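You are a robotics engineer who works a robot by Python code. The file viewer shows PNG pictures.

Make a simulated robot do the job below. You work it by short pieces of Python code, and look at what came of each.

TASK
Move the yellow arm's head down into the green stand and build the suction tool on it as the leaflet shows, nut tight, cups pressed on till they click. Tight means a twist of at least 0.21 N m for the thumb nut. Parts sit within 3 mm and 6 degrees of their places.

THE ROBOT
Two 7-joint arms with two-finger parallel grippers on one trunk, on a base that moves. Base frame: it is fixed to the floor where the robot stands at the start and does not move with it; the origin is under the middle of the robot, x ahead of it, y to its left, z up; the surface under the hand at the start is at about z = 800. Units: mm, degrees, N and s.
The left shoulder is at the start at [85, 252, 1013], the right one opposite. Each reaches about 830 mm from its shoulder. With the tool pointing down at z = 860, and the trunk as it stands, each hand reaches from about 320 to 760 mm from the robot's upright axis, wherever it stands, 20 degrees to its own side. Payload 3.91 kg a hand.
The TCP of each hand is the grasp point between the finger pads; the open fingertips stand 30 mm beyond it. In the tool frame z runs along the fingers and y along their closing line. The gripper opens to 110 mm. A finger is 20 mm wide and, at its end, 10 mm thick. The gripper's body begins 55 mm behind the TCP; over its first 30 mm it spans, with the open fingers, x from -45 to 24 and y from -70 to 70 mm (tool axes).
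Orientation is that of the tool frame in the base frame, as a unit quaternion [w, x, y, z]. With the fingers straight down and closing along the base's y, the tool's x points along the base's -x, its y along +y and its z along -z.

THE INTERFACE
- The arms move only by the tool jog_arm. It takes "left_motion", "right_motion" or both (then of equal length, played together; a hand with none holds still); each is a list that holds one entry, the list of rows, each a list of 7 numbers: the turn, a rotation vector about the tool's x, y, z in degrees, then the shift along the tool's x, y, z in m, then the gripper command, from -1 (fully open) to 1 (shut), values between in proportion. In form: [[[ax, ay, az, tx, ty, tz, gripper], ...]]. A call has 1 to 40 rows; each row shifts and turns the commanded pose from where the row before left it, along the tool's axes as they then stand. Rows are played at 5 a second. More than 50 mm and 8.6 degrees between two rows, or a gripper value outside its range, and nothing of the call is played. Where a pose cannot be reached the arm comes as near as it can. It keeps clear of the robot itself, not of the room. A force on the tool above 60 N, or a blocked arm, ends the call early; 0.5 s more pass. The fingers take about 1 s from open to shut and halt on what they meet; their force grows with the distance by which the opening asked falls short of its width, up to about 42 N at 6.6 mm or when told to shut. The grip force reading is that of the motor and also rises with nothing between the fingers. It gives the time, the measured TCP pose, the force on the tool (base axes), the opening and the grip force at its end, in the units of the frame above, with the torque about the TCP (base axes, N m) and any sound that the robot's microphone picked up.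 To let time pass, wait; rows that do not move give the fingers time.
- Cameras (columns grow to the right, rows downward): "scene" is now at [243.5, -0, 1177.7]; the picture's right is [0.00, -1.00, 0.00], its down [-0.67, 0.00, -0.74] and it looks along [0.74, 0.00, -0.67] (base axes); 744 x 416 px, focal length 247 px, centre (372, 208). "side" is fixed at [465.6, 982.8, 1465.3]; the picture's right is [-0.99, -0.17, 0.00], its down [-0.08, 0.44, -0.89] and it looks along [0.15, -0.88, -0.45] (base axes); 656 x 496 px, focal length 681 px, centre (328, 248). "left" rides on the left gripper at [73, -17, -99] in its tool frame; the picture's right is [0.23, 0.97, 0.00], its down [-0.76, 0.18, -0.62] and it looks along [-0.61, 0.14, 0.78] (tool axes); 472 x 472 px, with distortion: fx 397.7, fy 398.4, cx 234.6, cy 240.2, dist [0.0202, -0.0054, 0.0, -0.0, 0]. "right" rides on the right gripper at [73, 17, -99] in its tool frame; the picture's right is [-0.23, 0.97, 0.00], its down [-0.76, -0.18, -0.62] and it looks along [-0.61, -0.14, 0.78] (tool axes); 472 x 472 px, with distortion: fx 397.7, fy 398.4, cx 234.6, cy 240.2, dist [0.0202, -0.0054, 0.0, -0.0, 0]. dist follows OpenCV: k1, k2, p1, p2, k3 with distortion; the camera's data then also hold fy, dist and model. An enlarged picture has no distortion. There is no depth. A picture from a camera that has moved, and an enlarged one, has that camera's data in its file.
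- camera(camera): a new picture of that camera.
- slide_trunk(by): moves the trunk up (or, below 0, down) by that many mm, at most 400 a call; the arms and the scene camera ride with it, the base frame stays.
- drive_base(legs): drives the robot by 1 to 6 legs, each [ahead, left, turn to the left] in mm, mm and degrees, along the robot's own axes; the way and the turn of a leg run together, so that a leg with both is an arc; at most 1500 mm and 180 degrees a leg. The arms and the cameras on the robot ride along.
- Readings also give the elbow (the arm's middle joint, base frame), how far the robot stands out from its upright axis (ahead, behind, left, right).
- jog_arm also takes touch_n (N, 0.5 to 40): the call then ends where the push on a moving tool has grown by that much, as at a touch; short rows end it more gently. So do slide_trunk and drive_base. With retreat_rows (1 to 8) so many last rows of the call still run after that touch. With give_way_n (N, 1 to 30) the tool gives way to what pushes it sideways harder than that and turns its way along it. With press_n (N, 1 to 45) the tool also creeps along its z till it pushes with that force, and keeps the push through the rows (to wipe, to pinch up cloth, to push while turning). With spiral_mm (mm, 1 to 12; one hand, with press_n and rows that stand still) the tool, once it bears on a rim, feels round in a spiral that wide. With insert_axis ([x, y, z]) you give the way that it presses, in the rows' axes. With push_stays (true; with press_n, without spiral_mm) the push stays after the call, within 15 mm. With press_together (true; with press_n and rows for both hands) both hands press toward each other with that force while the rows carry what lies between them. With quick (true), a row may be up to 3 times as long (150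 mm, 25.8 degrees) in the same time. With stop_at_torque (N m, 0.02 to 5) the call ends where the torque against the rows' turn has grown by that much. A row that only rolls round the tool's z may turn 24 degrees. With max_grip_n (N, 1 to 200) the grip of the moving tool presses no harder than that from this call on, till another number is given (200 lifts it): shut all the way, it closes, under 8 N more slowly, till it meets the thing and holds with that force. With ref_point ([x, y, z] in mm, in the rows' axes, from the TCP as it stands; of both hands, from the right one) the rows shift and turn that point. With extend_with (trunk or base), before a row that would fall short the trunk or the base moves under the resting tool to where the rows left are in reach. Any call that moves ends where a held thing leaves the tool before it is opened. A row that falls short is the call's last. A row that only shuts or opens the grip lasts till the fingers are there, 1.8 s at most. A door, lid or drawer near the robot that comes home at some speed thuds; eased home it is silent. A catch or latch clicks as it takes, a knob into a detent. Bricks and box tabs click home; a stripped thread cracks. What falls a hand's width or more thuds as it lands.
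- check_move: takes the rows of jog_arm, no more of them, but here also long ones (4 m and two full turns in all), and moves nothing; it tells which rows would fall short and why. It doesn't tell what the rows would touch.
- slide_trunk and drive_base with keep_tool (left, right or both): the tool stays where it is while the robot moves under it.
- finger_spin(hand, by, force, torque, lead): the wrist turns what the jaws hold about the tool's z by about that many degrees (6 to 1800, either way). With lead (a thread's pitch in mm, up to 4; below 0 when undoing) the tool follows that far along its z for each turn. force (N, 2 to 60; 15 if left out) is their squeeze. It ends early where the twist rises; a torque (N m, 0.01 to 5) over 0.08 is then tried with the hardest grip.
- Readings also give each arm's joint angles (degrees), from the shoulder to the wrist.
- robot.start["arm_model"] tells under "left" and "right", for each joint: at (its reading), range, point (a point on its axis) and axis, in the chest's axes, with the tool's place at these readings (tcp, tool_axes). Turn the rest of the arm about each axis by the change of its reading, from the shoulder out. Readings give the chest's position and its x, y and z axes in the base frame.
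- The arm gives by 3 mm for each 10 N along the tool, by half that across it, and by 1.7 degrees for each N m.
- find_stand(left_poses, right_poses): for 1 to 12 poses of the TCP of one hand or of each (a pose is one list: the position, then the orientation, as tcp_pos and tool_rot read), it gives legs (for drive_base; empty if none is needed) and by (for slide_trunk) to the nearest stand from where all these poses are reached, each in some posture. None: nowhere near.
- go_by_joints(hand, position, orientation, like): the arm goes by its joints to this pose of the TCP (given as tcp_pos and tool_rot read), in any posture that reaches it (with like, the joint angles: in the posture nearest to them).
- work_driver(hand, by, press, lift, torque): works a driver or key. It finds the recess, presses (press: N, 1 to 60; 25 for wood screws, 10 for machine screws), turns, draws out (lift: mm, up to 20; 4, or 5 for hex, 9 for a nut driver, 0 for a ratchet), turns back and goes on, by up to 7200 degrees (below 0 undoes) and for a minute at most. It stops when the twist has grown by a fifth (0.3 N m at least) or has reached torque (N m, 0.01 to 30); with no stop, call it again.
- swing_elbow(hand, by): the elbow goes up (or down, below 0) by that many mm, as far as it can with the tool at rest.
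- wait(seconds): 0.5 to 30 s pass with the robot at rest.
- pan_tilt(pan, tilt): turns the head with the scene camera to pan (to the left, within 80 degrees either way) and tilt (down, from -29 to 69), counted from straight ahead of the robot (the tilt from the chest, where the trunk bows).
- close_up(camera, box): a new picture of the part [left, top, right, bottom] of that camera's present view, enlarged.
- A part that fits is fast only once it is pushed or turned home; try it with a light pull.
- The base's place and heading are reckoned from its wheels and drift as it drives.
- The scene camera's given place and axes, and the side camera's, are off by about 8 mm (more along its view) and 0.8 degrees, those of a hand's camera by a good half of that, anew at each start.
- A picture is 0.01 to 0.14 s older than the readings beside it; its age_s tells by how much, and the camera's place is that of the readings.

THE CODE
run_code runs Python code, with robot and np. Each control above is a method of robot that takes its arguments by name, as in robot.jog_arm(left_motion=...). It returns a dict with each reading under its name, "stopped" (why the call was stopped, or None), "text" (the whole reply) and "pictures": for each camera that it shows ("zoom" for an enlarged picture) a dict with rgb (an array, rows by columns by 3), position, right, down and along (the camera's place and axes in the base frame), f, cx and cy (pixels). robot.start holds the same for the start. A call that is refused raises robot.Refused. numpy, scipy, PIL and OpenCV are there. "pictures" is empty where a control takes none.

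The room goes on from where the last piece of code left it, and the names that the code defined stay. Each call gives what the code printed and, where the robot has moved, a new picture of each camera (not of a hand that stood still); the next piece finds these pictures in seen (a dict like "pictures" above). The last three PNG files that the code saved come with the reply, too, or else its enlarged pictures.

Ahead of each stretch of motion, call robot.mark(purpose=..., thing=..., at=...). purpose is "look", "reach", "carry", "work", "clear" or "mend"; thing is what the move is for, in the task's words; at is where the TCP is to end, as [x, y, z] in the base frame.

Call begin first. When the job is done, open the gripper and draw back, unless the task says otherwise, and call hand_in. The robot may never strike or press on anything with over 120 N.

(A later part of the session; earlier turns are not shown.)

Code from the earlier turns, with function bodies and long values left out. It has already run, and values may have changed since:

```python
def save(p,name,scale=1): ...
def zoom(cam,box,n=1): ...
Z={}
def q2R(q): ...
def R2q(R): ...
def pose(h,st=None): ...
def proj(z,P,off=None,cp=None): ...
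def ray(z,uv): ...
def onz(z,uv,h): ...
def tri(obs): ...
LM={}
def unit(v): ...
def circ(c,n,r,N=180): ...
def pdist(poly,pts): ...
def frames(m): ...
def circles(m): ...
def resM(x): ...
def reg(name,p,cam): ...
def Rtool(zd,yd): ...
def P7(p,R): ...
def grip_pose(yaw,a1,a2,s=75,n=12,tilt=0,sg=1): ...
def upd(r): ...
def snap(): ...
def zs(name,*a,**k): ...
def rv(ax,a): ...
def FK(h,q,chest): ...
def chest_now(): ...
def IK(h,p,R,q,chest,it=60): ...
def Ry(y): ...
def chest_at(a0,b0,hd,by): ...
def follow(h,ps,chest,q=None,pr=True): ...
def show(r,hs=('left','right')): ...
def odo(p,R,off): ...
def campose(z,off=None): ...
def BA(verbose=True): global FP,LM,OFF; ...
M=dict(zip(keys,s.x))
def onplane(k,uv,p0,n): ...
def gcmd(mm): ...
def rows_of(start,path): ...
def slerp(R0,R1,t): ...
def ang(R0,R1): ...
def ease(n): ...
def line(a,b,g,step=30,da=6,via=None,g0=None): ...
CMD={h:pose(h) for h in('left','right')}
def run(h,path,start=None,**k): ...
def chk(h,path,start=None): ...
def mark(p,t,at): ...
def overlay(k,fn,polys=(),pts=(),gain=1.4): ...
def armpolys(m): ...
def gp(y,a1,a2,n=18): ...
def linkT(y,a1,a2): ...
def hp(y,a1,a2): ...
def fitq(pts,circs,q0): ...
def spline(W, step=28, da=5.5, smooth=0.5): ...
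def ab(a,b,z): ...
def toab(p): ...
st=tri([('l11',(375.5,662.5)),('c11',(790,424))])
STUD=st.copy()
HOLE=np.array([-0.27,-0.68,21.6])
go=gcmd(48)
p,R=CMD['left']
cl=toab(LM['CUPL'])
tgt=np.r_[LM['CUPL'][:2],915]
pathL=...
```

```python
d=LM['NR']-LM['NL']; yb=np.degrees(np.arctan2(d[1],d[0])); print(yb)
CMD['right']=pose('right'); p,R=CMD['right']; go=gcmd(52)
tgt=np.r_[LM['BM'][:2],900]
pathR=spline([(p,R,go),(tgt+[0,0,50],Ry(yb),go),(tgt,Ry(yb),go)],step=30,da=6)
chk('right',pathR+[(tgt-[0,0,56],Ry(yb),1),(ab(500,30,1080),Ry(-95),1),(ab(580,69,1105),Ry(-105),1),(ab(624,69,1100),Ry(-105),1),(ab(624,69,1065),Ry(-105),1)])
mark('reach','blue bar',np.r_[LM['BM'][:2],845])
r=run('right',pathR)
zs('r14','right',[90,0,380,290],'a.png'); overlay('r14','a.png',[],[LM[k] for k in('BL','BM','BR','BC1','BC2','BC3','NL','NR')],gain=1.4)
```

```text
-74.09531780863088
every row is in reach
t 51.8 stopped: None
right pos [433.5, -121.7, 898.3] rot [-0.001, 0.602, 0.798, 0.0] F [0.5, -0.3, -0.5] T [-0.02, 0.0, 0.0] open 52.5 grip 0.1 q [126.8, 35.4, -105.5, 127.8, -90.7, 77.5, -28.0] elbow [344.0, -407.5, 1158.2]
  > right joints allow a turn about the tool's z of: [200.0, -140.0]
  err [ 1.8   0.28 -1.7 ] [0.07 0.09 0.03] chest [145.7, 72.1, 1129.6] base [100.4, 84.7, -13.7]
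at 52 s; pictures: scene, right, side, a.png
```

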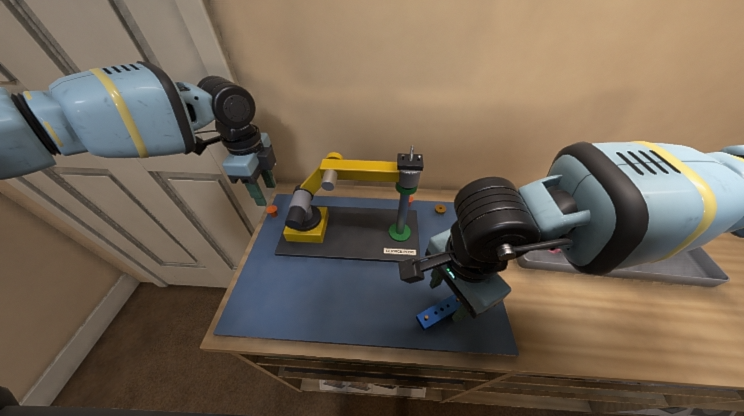

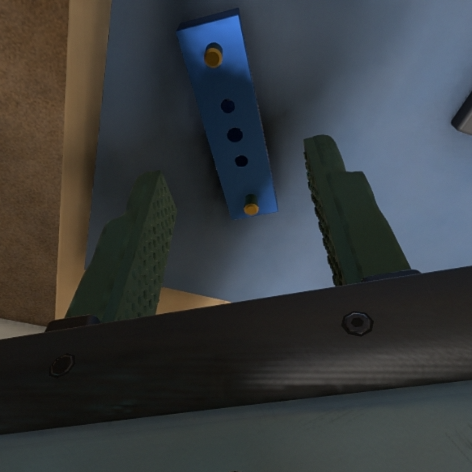

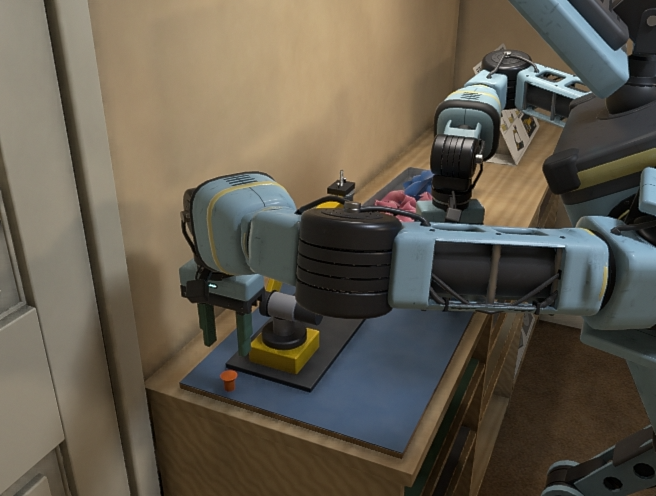

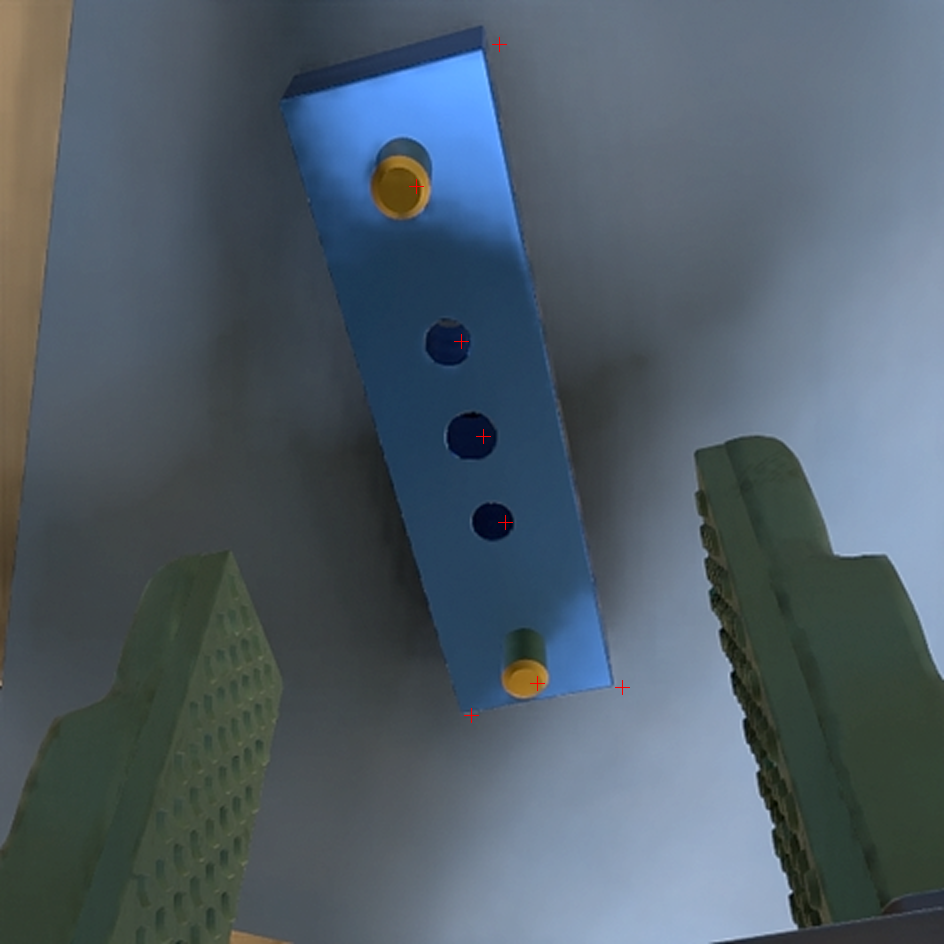

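```python
for h in(826,827.3):
    a_,b_=onz('r14',(399,189),h+9.8),onz('r14',(525,682),h+9.8); d=b_-a_; print(onz('r14',(471,436),h),np.linalg.norm(d),np.degrees(np.arctan2(d[1],d[0])))
c=onz('r14',(471,436),826.7); e=pose('right')[0]-CMD['right'][0]
yb2=np.degrees(np.arctan2(d[1],d[0]))
t=np.r_[c[:2],845.5]-e
r=run('right',line(CMD['right'],(t,Ry(yb2)),gcmd(40),step=10))
if not r['stopped'] and np.linalg.norm(pose('right')[0][:2]-c[:2])<2.5:
    r=run('right',[(*CMD['right'],1)],max_grip_n=35)
zs('r15','right',[70,30,400,360],'a.png',gain=1.6)
```

```text
[ 429.9  -122.62  826.  ] 73.62995156798813 -73.84841884216054
[ 429.88 -122.04  827.3 ] 73.05264938776949 -73.84841884216053
t 53.4 stopped: None
right pos [429.3, -121.8, 847.4] rot [-0.001, 0.602, 0.798, 0.001] F [-0.3, 0.8, 1.7] T [0.01, 0.02, -0.02] open 40.7 grip 0.1 q [121.6, 34.3, -110.4, 126.6, -98.9, 73.6, -26.5] elbow [348.8, -405.8, 1127.7]
  > right joints allow a turn about the tool's z of: [200.0, -140.0]
  err [1.21 0.78 0.2 ] [ 0.16  0.02 -0.21] chest [144.4, 72.9, 1130.2] base [100.4, 84.7, -13.7]
t 54.4 stopped: None
right pos [429.7, -122.5, 846.6] rot [-0.001, 0.602, 0.798, 0.001] F [0.9, 0.6, -0.8] T [0.01, -0.03, -0.02] open 25.9 grip 32.9 q [121.6, 34.4, -110.4, 126.7, -99.0, 73.5, -26.6] elbow [346.2, -402.7, 1129.4]
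  > left_mean force: [-0.03, 0.11, 0.1]
  > right_mean force: [0.06, 0.42, 0.15]
  > right joints allow a turn about the tool's z of: [200.0, -140.0]
  err [ 1.61  0.08 -0.6 ] [ 0.16  0.02 -0.21] chest [144.4, 73.0, 1130.2] base [100.4, 84.7, -13.7]
at 54 s; pictures: scene, right, side, a.png
```

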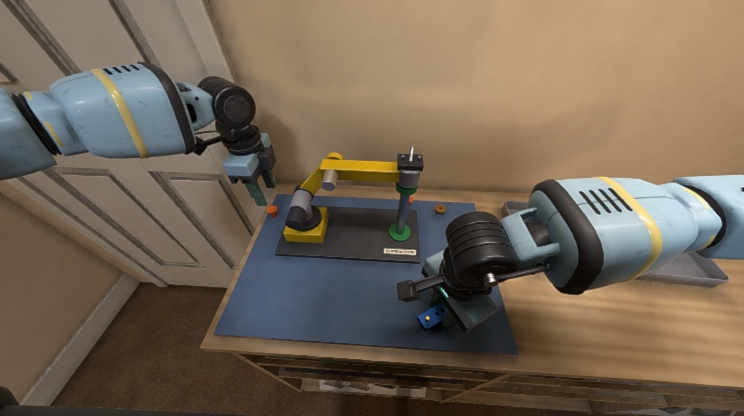

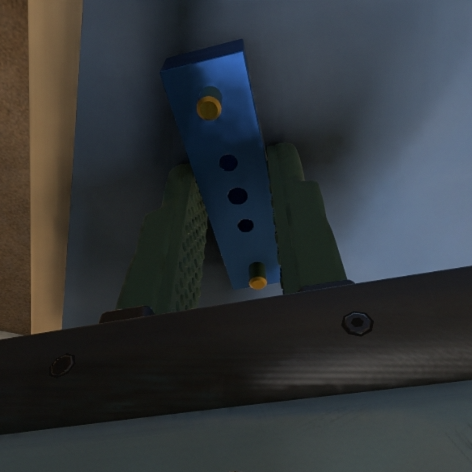

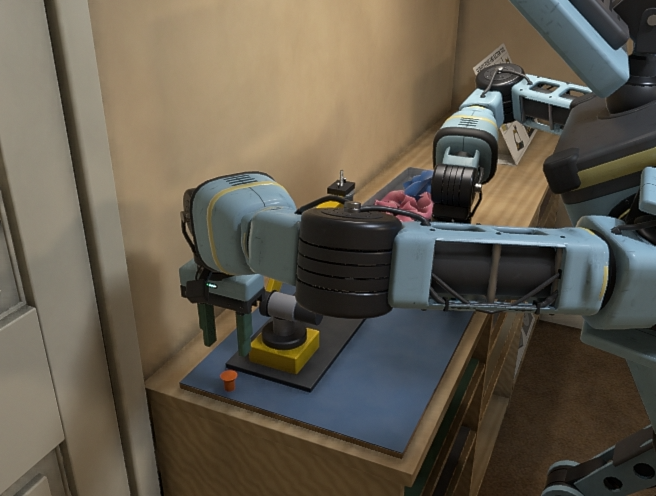

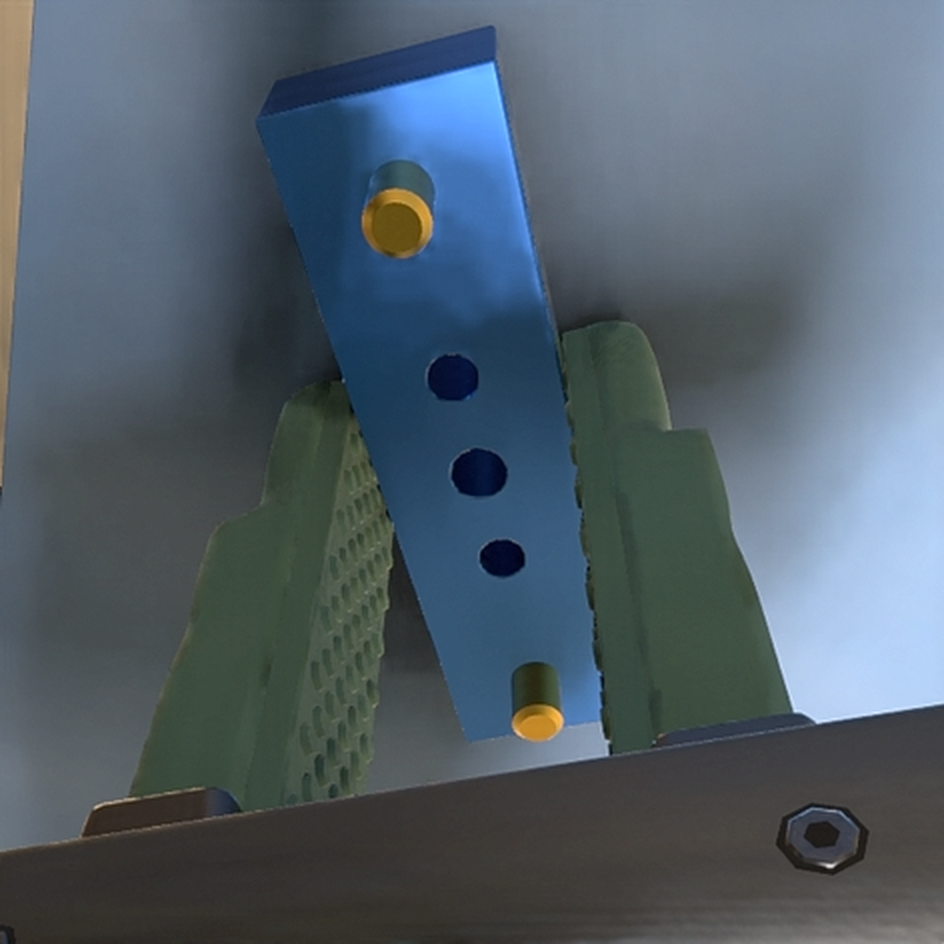

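```python
mark('carry','blue bar',np.r_[STUD[:2],1069])
p,R=CMD['right']
path=spline([(p,R,1),(p+[0,0,45],R,1),(ab(505,45,1085),Ry(-98),1),(ab(576,68,1108),Ry(-105),1)],smooth=1.0)
r=run('right',path)
zs('r16','right',[120,30,450,360],'a.png',gain=1.4)
zs('c16','scene',[350,115,500,205],'b.png')
zs('s16','side',[305,130,415,213],'c.png')
```

```text
t 57.3 stopped: None
right pos [575.3, -81.8, 1107.9] rot [0.0, 0.794, 0.608, 0.001] F [-0.3, 0.1, 0.1] T [-0.03, 0.03, 0.02] open 25.9 grip 32.6 q [142.4, 17.3, -93.4, 85.2, -67.1, 95.6, -20.1] elbow [376.8, -315.4, 1254.1]
  > right joints allow a turn about the tool's z of: [210.0, -150.0]
  err [ 1.18  0.59 -0.1 ] [ 0.07 -0.09 -0.11] chest [144.3, 73.0, 1130.6] base [100.4, 84.7, -13.7]
at 57 s; pictures: scene, right, side, a.png, b.png, c.png
```

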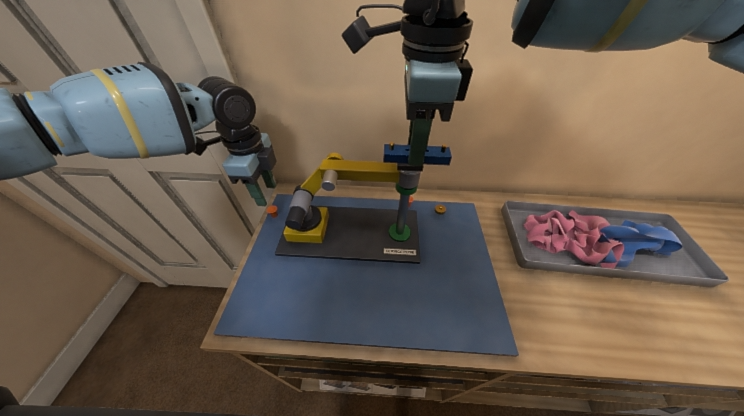

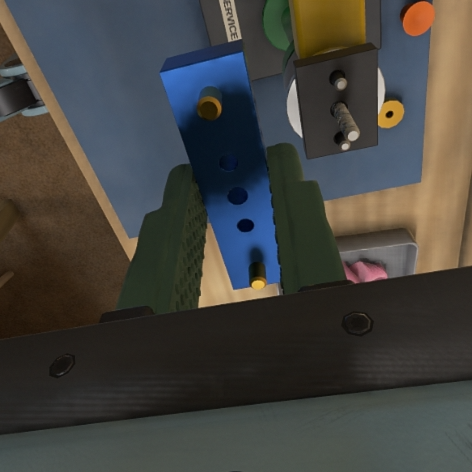

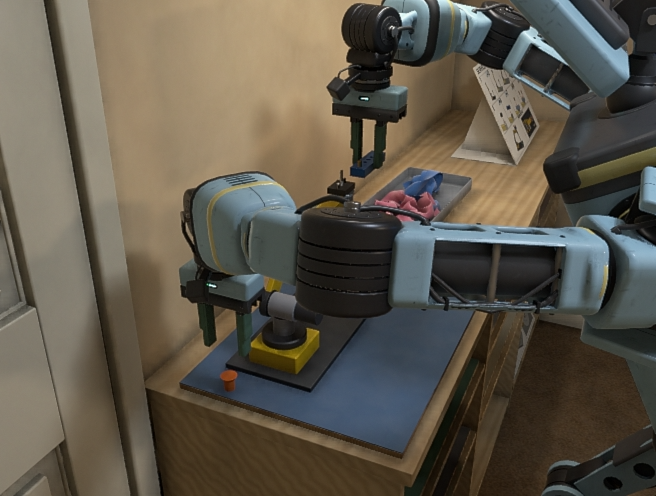

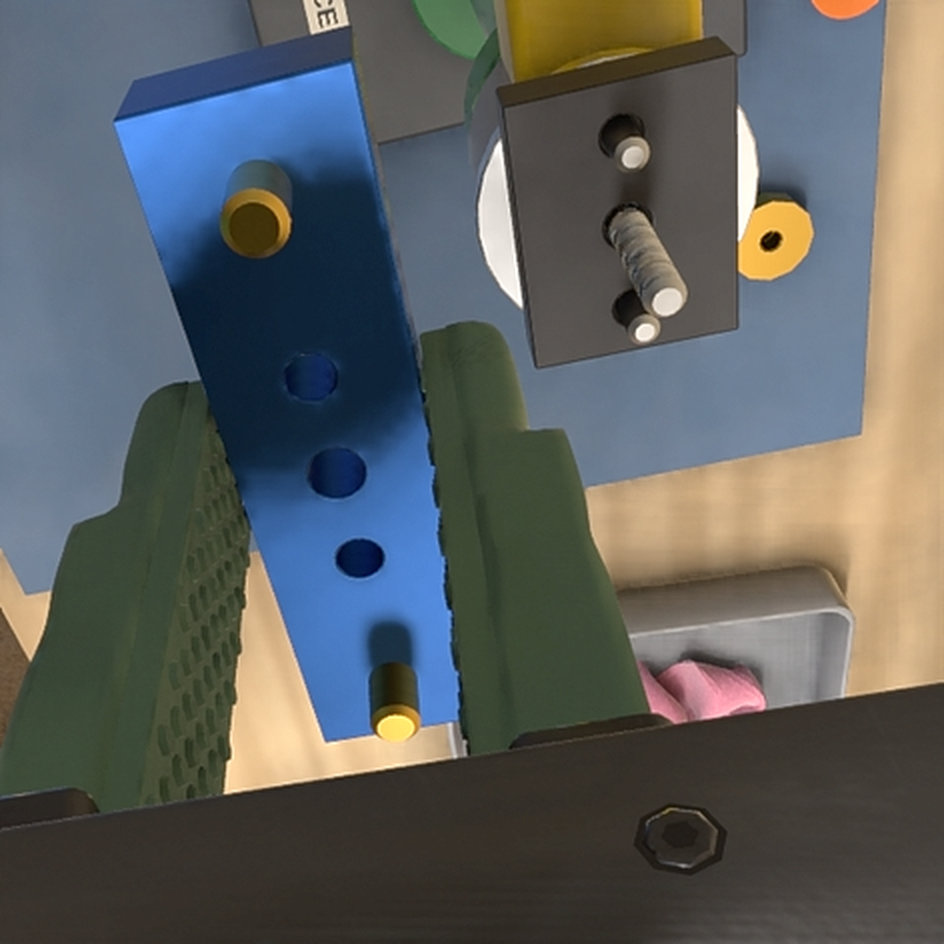

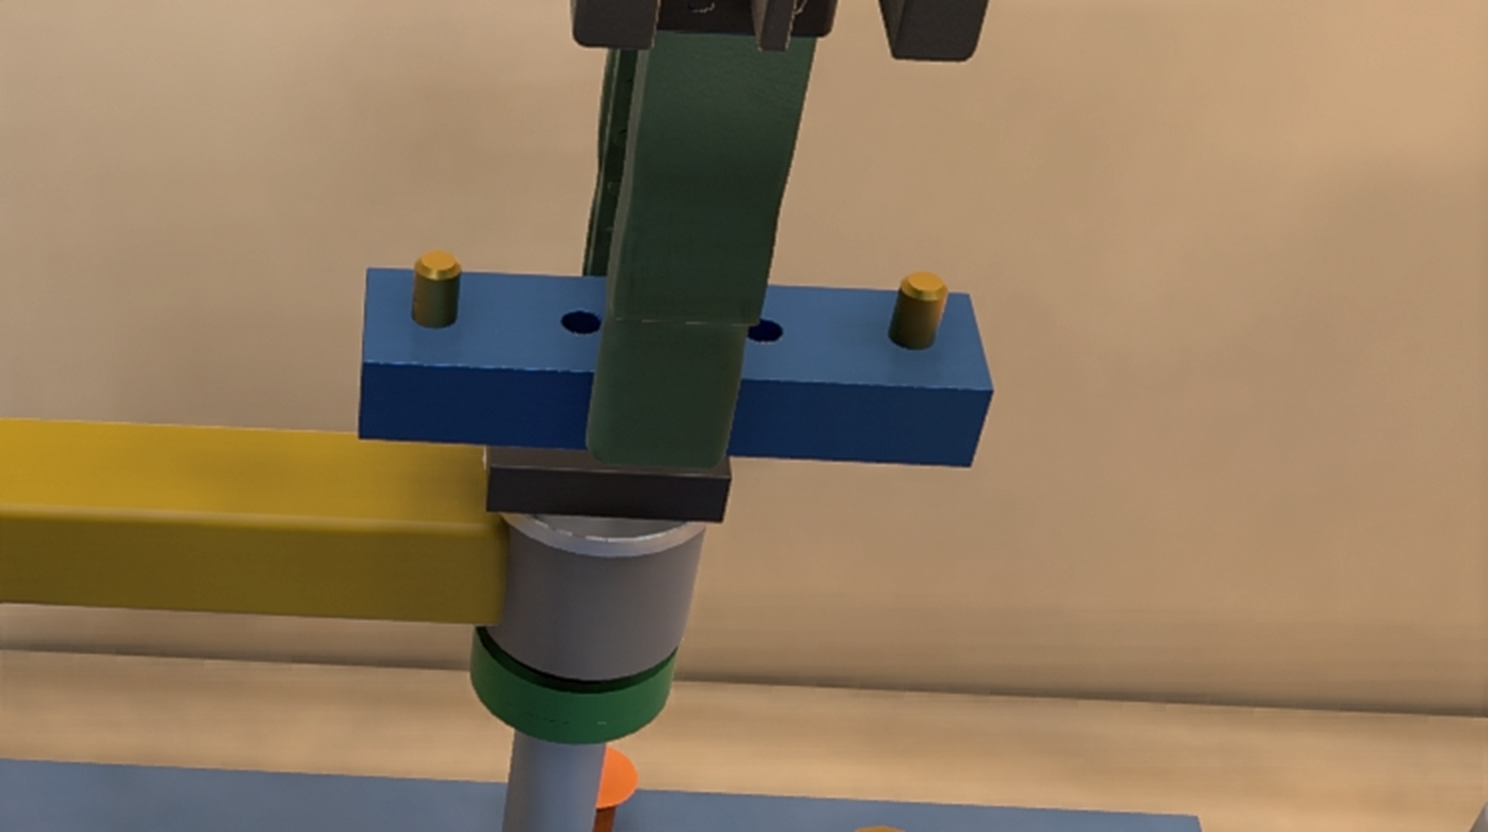

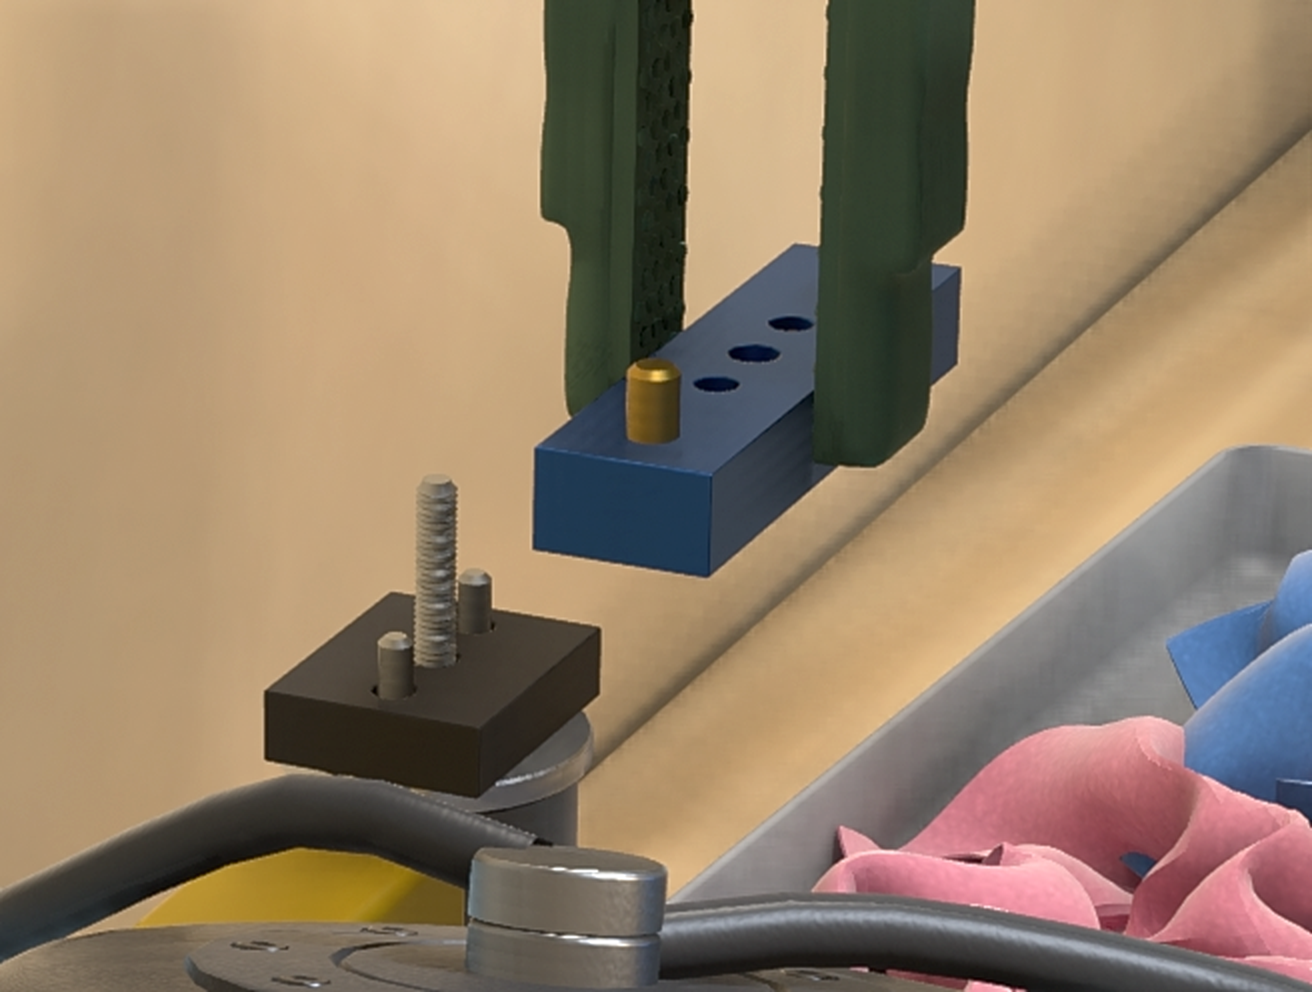

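```python
p,R=pose('right')
nl=tri([('r16',(254,227)),('c16',(438,260))]); nr=tri([('r16',(396,727)),('c16',(925,281))]); hl=tri([('r16',(311,377)),('c16',(581,322))])
print(toab(nl),toab(nr),toab(hl),R.T@(nl-p),R.T@(nr-p),R.T@(hl-p))
hm=onz('r16',(337.5,472.5),hl[2]); print('hole',toab(hm),R.T@(hm-p),proj('s16',hm)-(754,353.5))
for h in(1061.2,1060.2):
    s_=onz('r16',(666.5,302),h); print('stud',toab(s_),proj('s16',s_)-(437,480),toab(onz('r16',(632,156),h-18.8)),toab(onz('r16',(645,332),h-18.8)))
print(toab(tri([('r16',(666.5,302)),('c11',(790,424))])))
print(toab(tri([('r16',(500,107)),('c16',(490,464))])),toab(tri([('r16',(537,367)),('c16',(731,475))])))
```

```text
[ 574.6   104.44 1097.16] [ 574.66   31.12 1096.26] [ 574.73   81.75 1086.85] [35.54 -2.53 10.8 ] [-37.78  -2.2   11.57] [12.83 -2.33 21.07]
hole [ 574.71   68.63 1086.85] [-0.29 -2.3  21.05] [8.8  0.44]
stud [ 621.19   69.28 1061.2 ] [13.73  0.19] [ 621.27   83.27 1042.4 ] [ 621.38   55.49 1042.4 ]
stud [ 621.39   68.77 1060.2 ] [13.76  5.51] [ 621.44   82.91 1041.4 ] [ 621.56   54.96 1041.4 ]
[ 621.16   69.21 1062.09]
[ 604.51   91.58 1035.48] [ 604.89   48.33 1034.72]
at 57 s; pictures: none, as the robot has not moved
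```

```python
HOLE=R.T@(hm-p); STUD=ab(621.2,69.2,1061.2)
p,R=CMD['right']
r=run('right',line((p,R),(p+ab(46.8,0.6,-7),R),1,step=10,via=[p+ab(40,0,0)]))
p,R=pose('right'); print('hole bottom - stud',toab(p+R@(HOLE+[0,0,15])-STUD))
zs('s17','side',[290,130,400,213],'a.png')
zs('c17','scene',[350,115,474,185],'b.png')
zs('r17','right',[120,30,450,360],'c.png',gain=1.4)
```

```text
t 58.6 stopped: None
right pos [620.0, -92.7, 1098.9] rot [-0.001, 0.794, 0.608, 0.0] F [0.2, 0.3, -1.7] T [-0.01, 0.01, 0.01] open 25.9 grip 32.5 q [139.9, 13.3, -94.4, 73.1, -69.7, 96.8, -28.3] elbow [392.9, -293.9, 1241.2]
  > right joints allow a turn about the tool's z of: [220.0, -140.0]
  err [ 0.5   1.15 -2.1 ] [ 0.09  0.07 -0.11] chest [144.5, 73.0, 1130.6] base [100.5, 84.7, -13.7]
hole bottom - stud [-0.57  0.4   1.65]
at 59 s; pictures: scene, right, side, a.png, b.png, c.png
```

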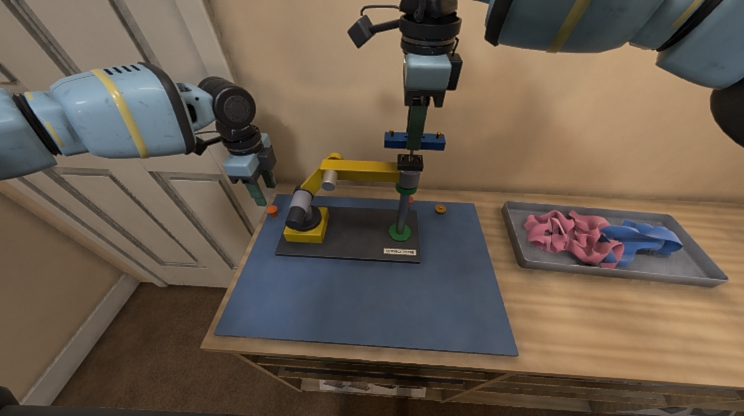

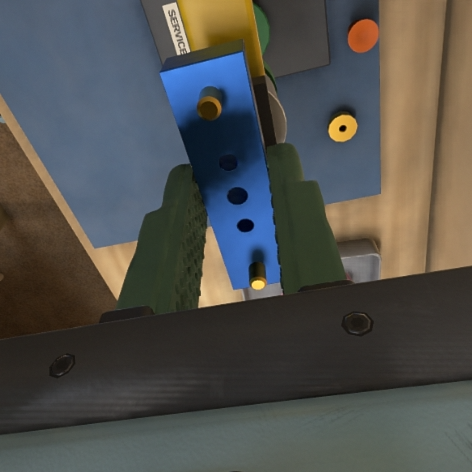

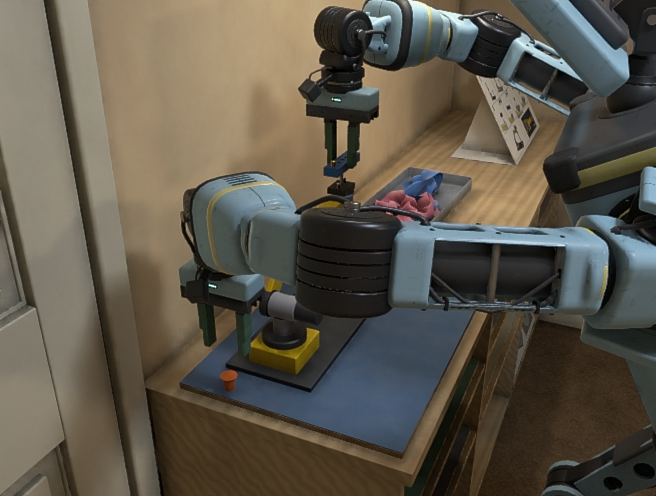

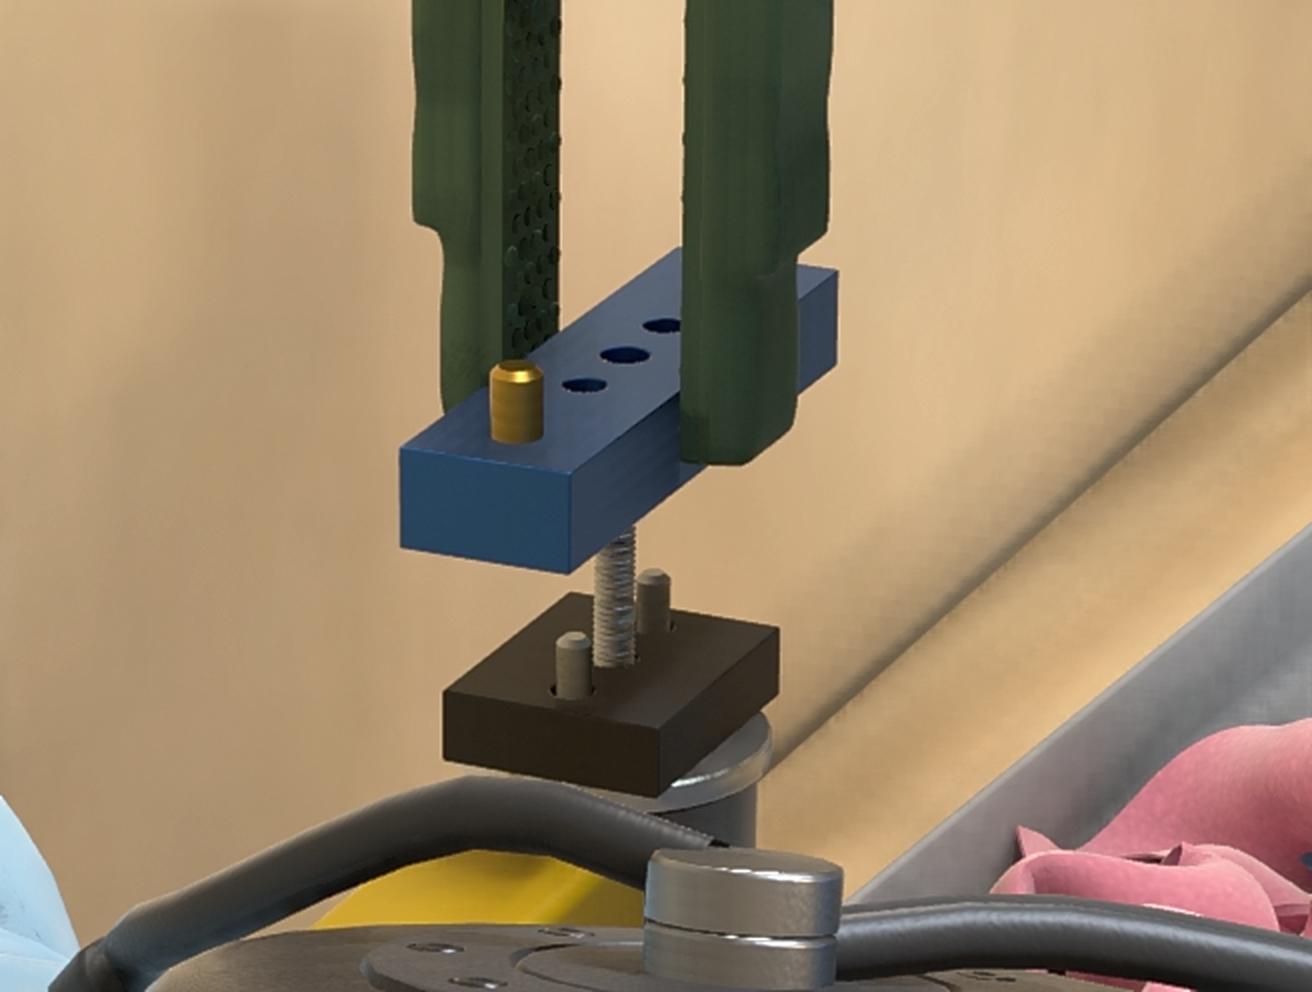

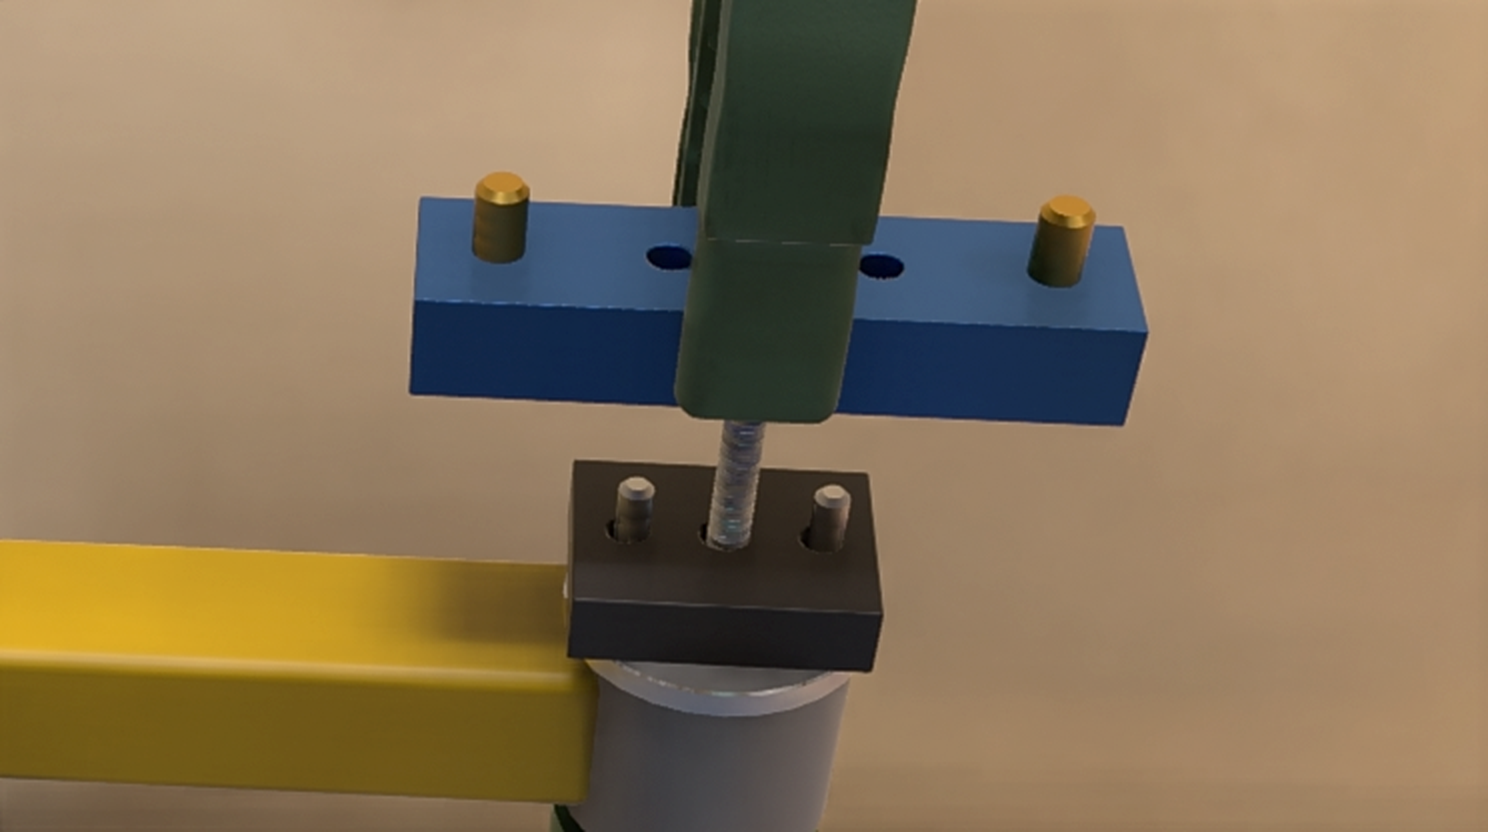

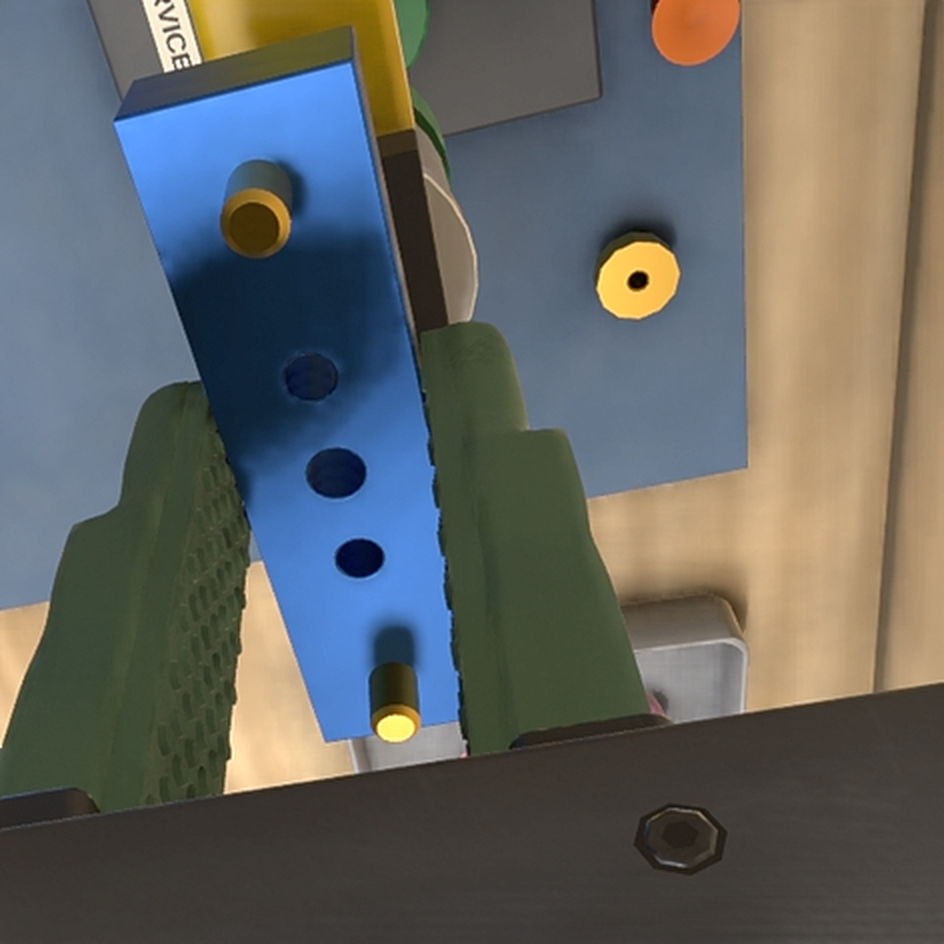

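```python
p,R=CMD['right']
r=run('right',[(p+ab(0.9,0.6,-0.5),R,1)]+[(p+ab(0.9,0.6,-31.5*t),R,1) for t in np.linspace(0,1,12)[1:]],touch_n=8)
p,R=pose('right'); print('hole bottom - stud',toab(p+R@(HOLE+[0,0,15])-STUD))
zs('s18','side',[290,140,400,223],'a.png')
zs('c18','scene',[350,125,474,195],'b.png')
zs('r18','right',[120,30,450,360],'c.png',gain=1.4)
```

```text
t 61.3 stopped: None
right pos [621.1, -93.9, 1068.9] rot [0.0, 0.794, 0.608, 0.001] F [-0.8, -0.3, 0.9] T [-0.06, -0.01, -0.04] open 25.9 grip 33.5 q [138.4, 13.9, -96.8, 75.5, -70.5, 93.1, -27.5] elbow [392.6, -298.4, 1233.8]
  > right joints allow a turn about the tool's z of: [220.0, -140.0]
  err [ 0.58 -0.4  -0.6 ] [ 0.07 -0.09 -0.11] chest [144.3, 73.0, 1130.0] base [100.5, 84.7, -13.7]
hole bottom - stud [  0.9   -0.46 -28.35]
at 61 s; pictures: scene, right, side, a.png, b.png, c.png
```

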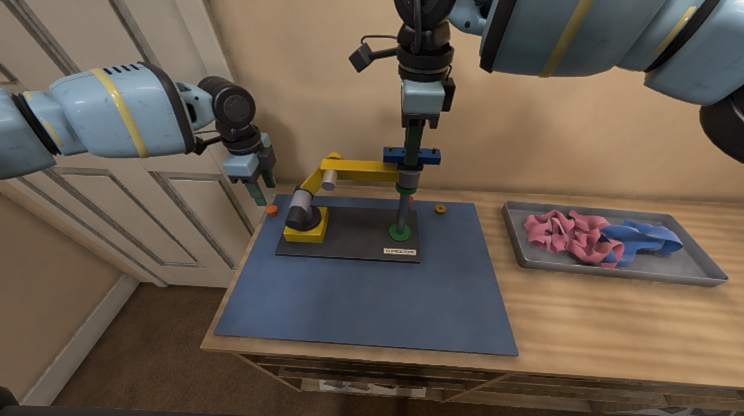

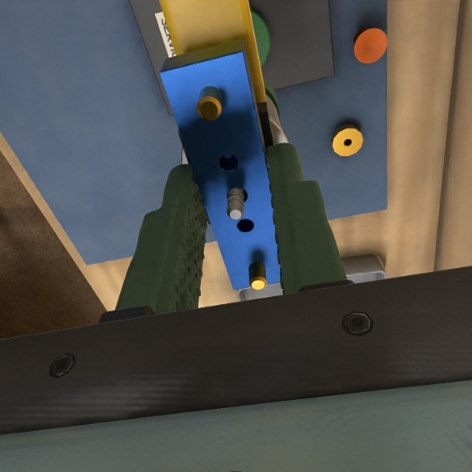

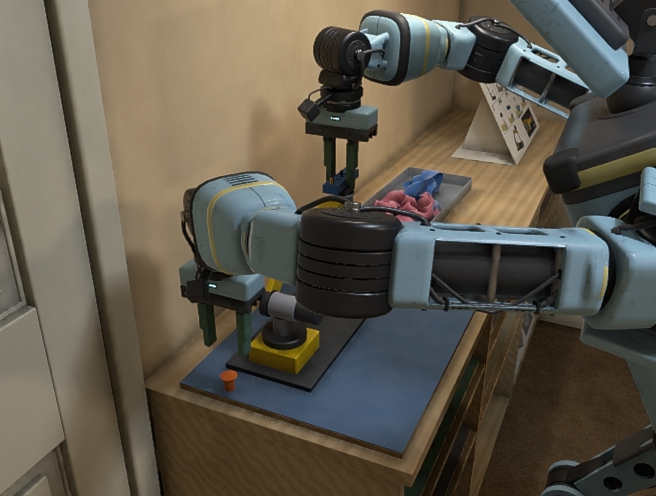

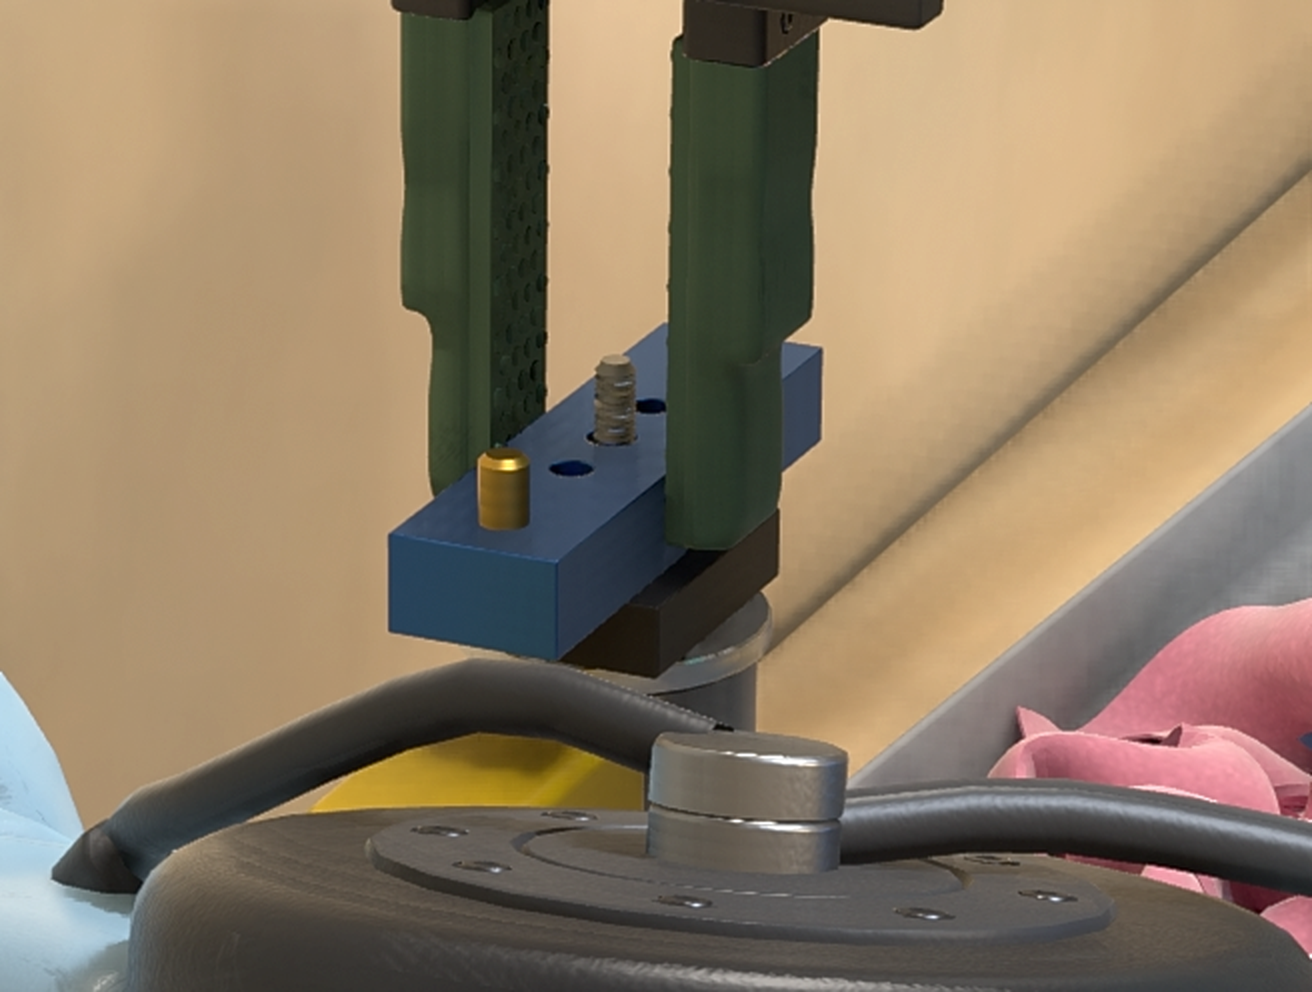

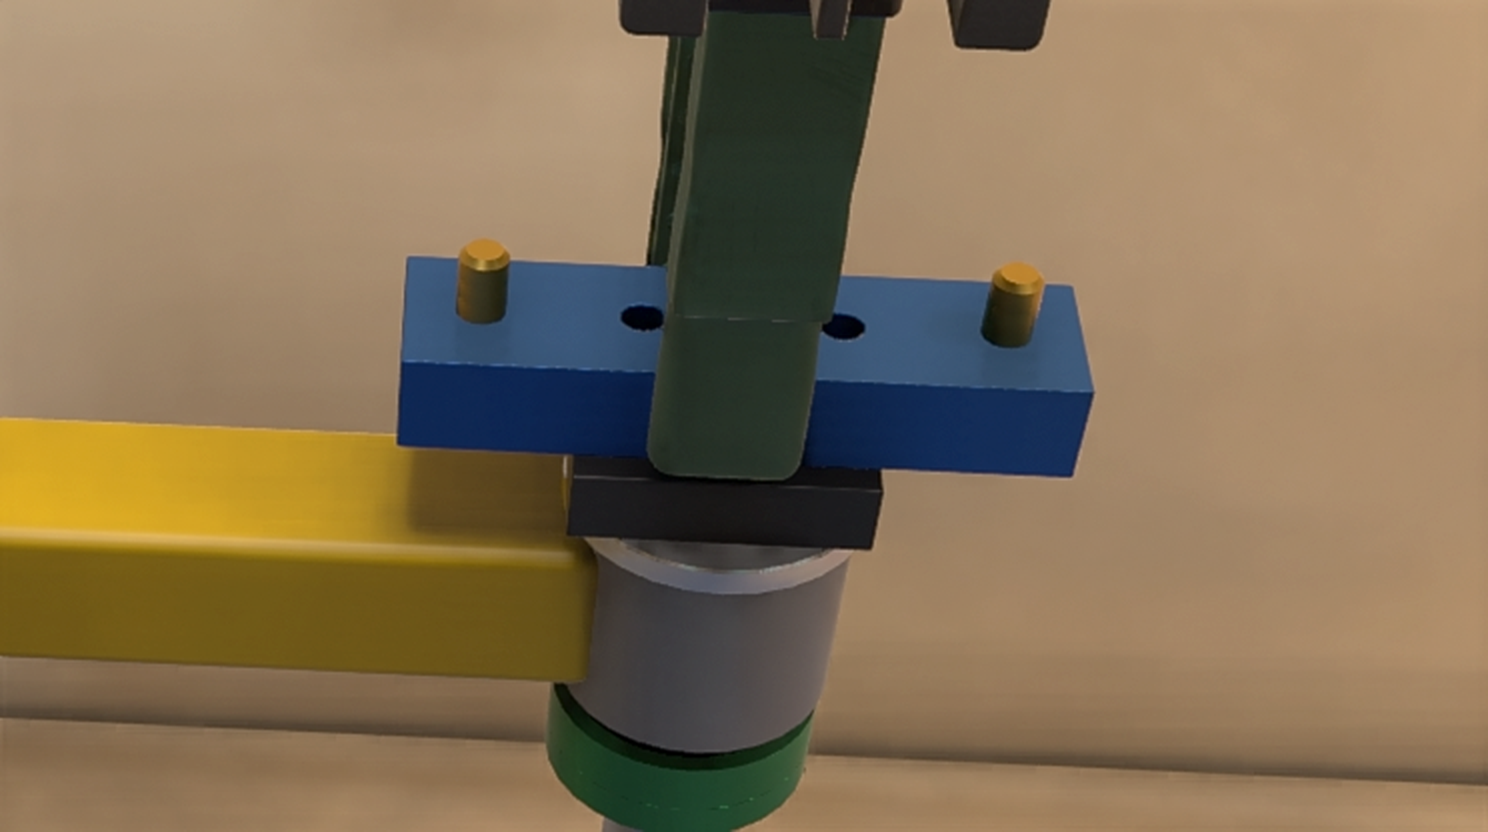

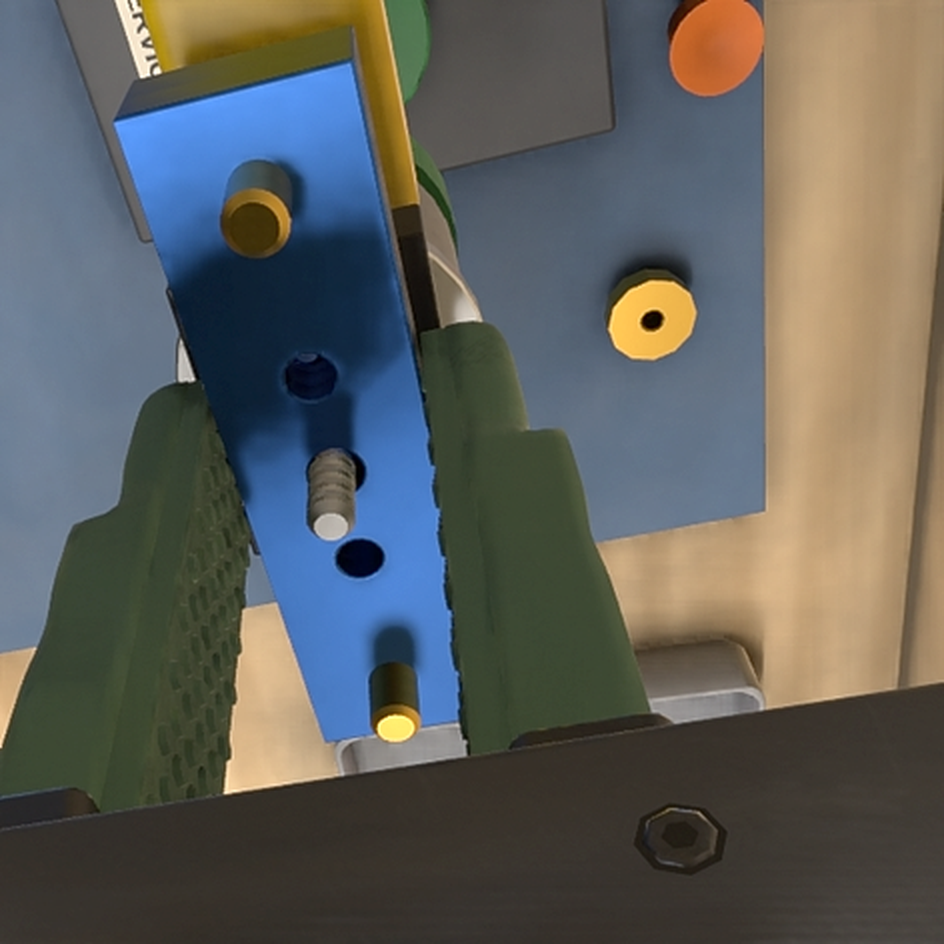

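```python
def intool(k,uv,zt,h):
    p,R=pose(h,Z[k]['st']); return R.T@(onplane(k,uv,p+R[:,2]*zt,R[:,2])-p)
print([intool('r14',uv,30.2,'right') for uv in[(695,452),(230,551),(283,685)]], intool('r15',(562,333),30.2,'right'))
print([intool('r_full',uv,30.2,'right') for uv in[(1158,364),(273,554),(334,668)]])
print([intool('l9',uv,30.2,'left') for uv in[(241,195),(746,302),(678,465)]])
# pitch
from scipy.ndimage import map_coordinates
z=Z['s_head']; F=frames(M); ss=np.linspace(M['hf']+5,M['hs']-3,600)
c,_=campose(z); side=unit(np.cross(F['n2'],F['H']-c))
for sg in(1,-1):
  for rr in (2.5,2.9):
    uv=proj(z,F['H']+ss[:,None]*F['n2']+sg*rr*side)/2-.5; g=map_coordinates(z['rgb'][...,0].astype(float),[uv[:,1],uv[:,0]],order=1); g-=g.mean()
    ps=np.linspace(.6,2.5,400); A=[abs((g*np.exp(2j*np.pi*ss/p_)).sum()) for p_ in ps]; print('pitch',ps[np.argmax(A)])
zs('r18n','right',[305,100,390,185],'a.png',gain=1.1)
```

```text
[array([10.96, 24.33, 30.2 ]), array([ 10.88, -29.57,  30.2 ]), array([ -8.46, -29.54,  30.2 ])] [11.41 13.06 30.2 ]
[array([ 9.5 , 55.22, 30.2 ]), array([  9.66, -55.86,  30.2 ]), array([ -9.09, -55.83,  30.2 ])]
[array([  9.4 , -25.27,  30.2 ]), array([ 9.29, 24.47, 30.2 ]), array([-10.83,  24.15,  30.2 ])]
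pitch 1.0
pitch 1.0
pitch 1.0
pitch 1.0
at 61 s; pictures: a.png
```

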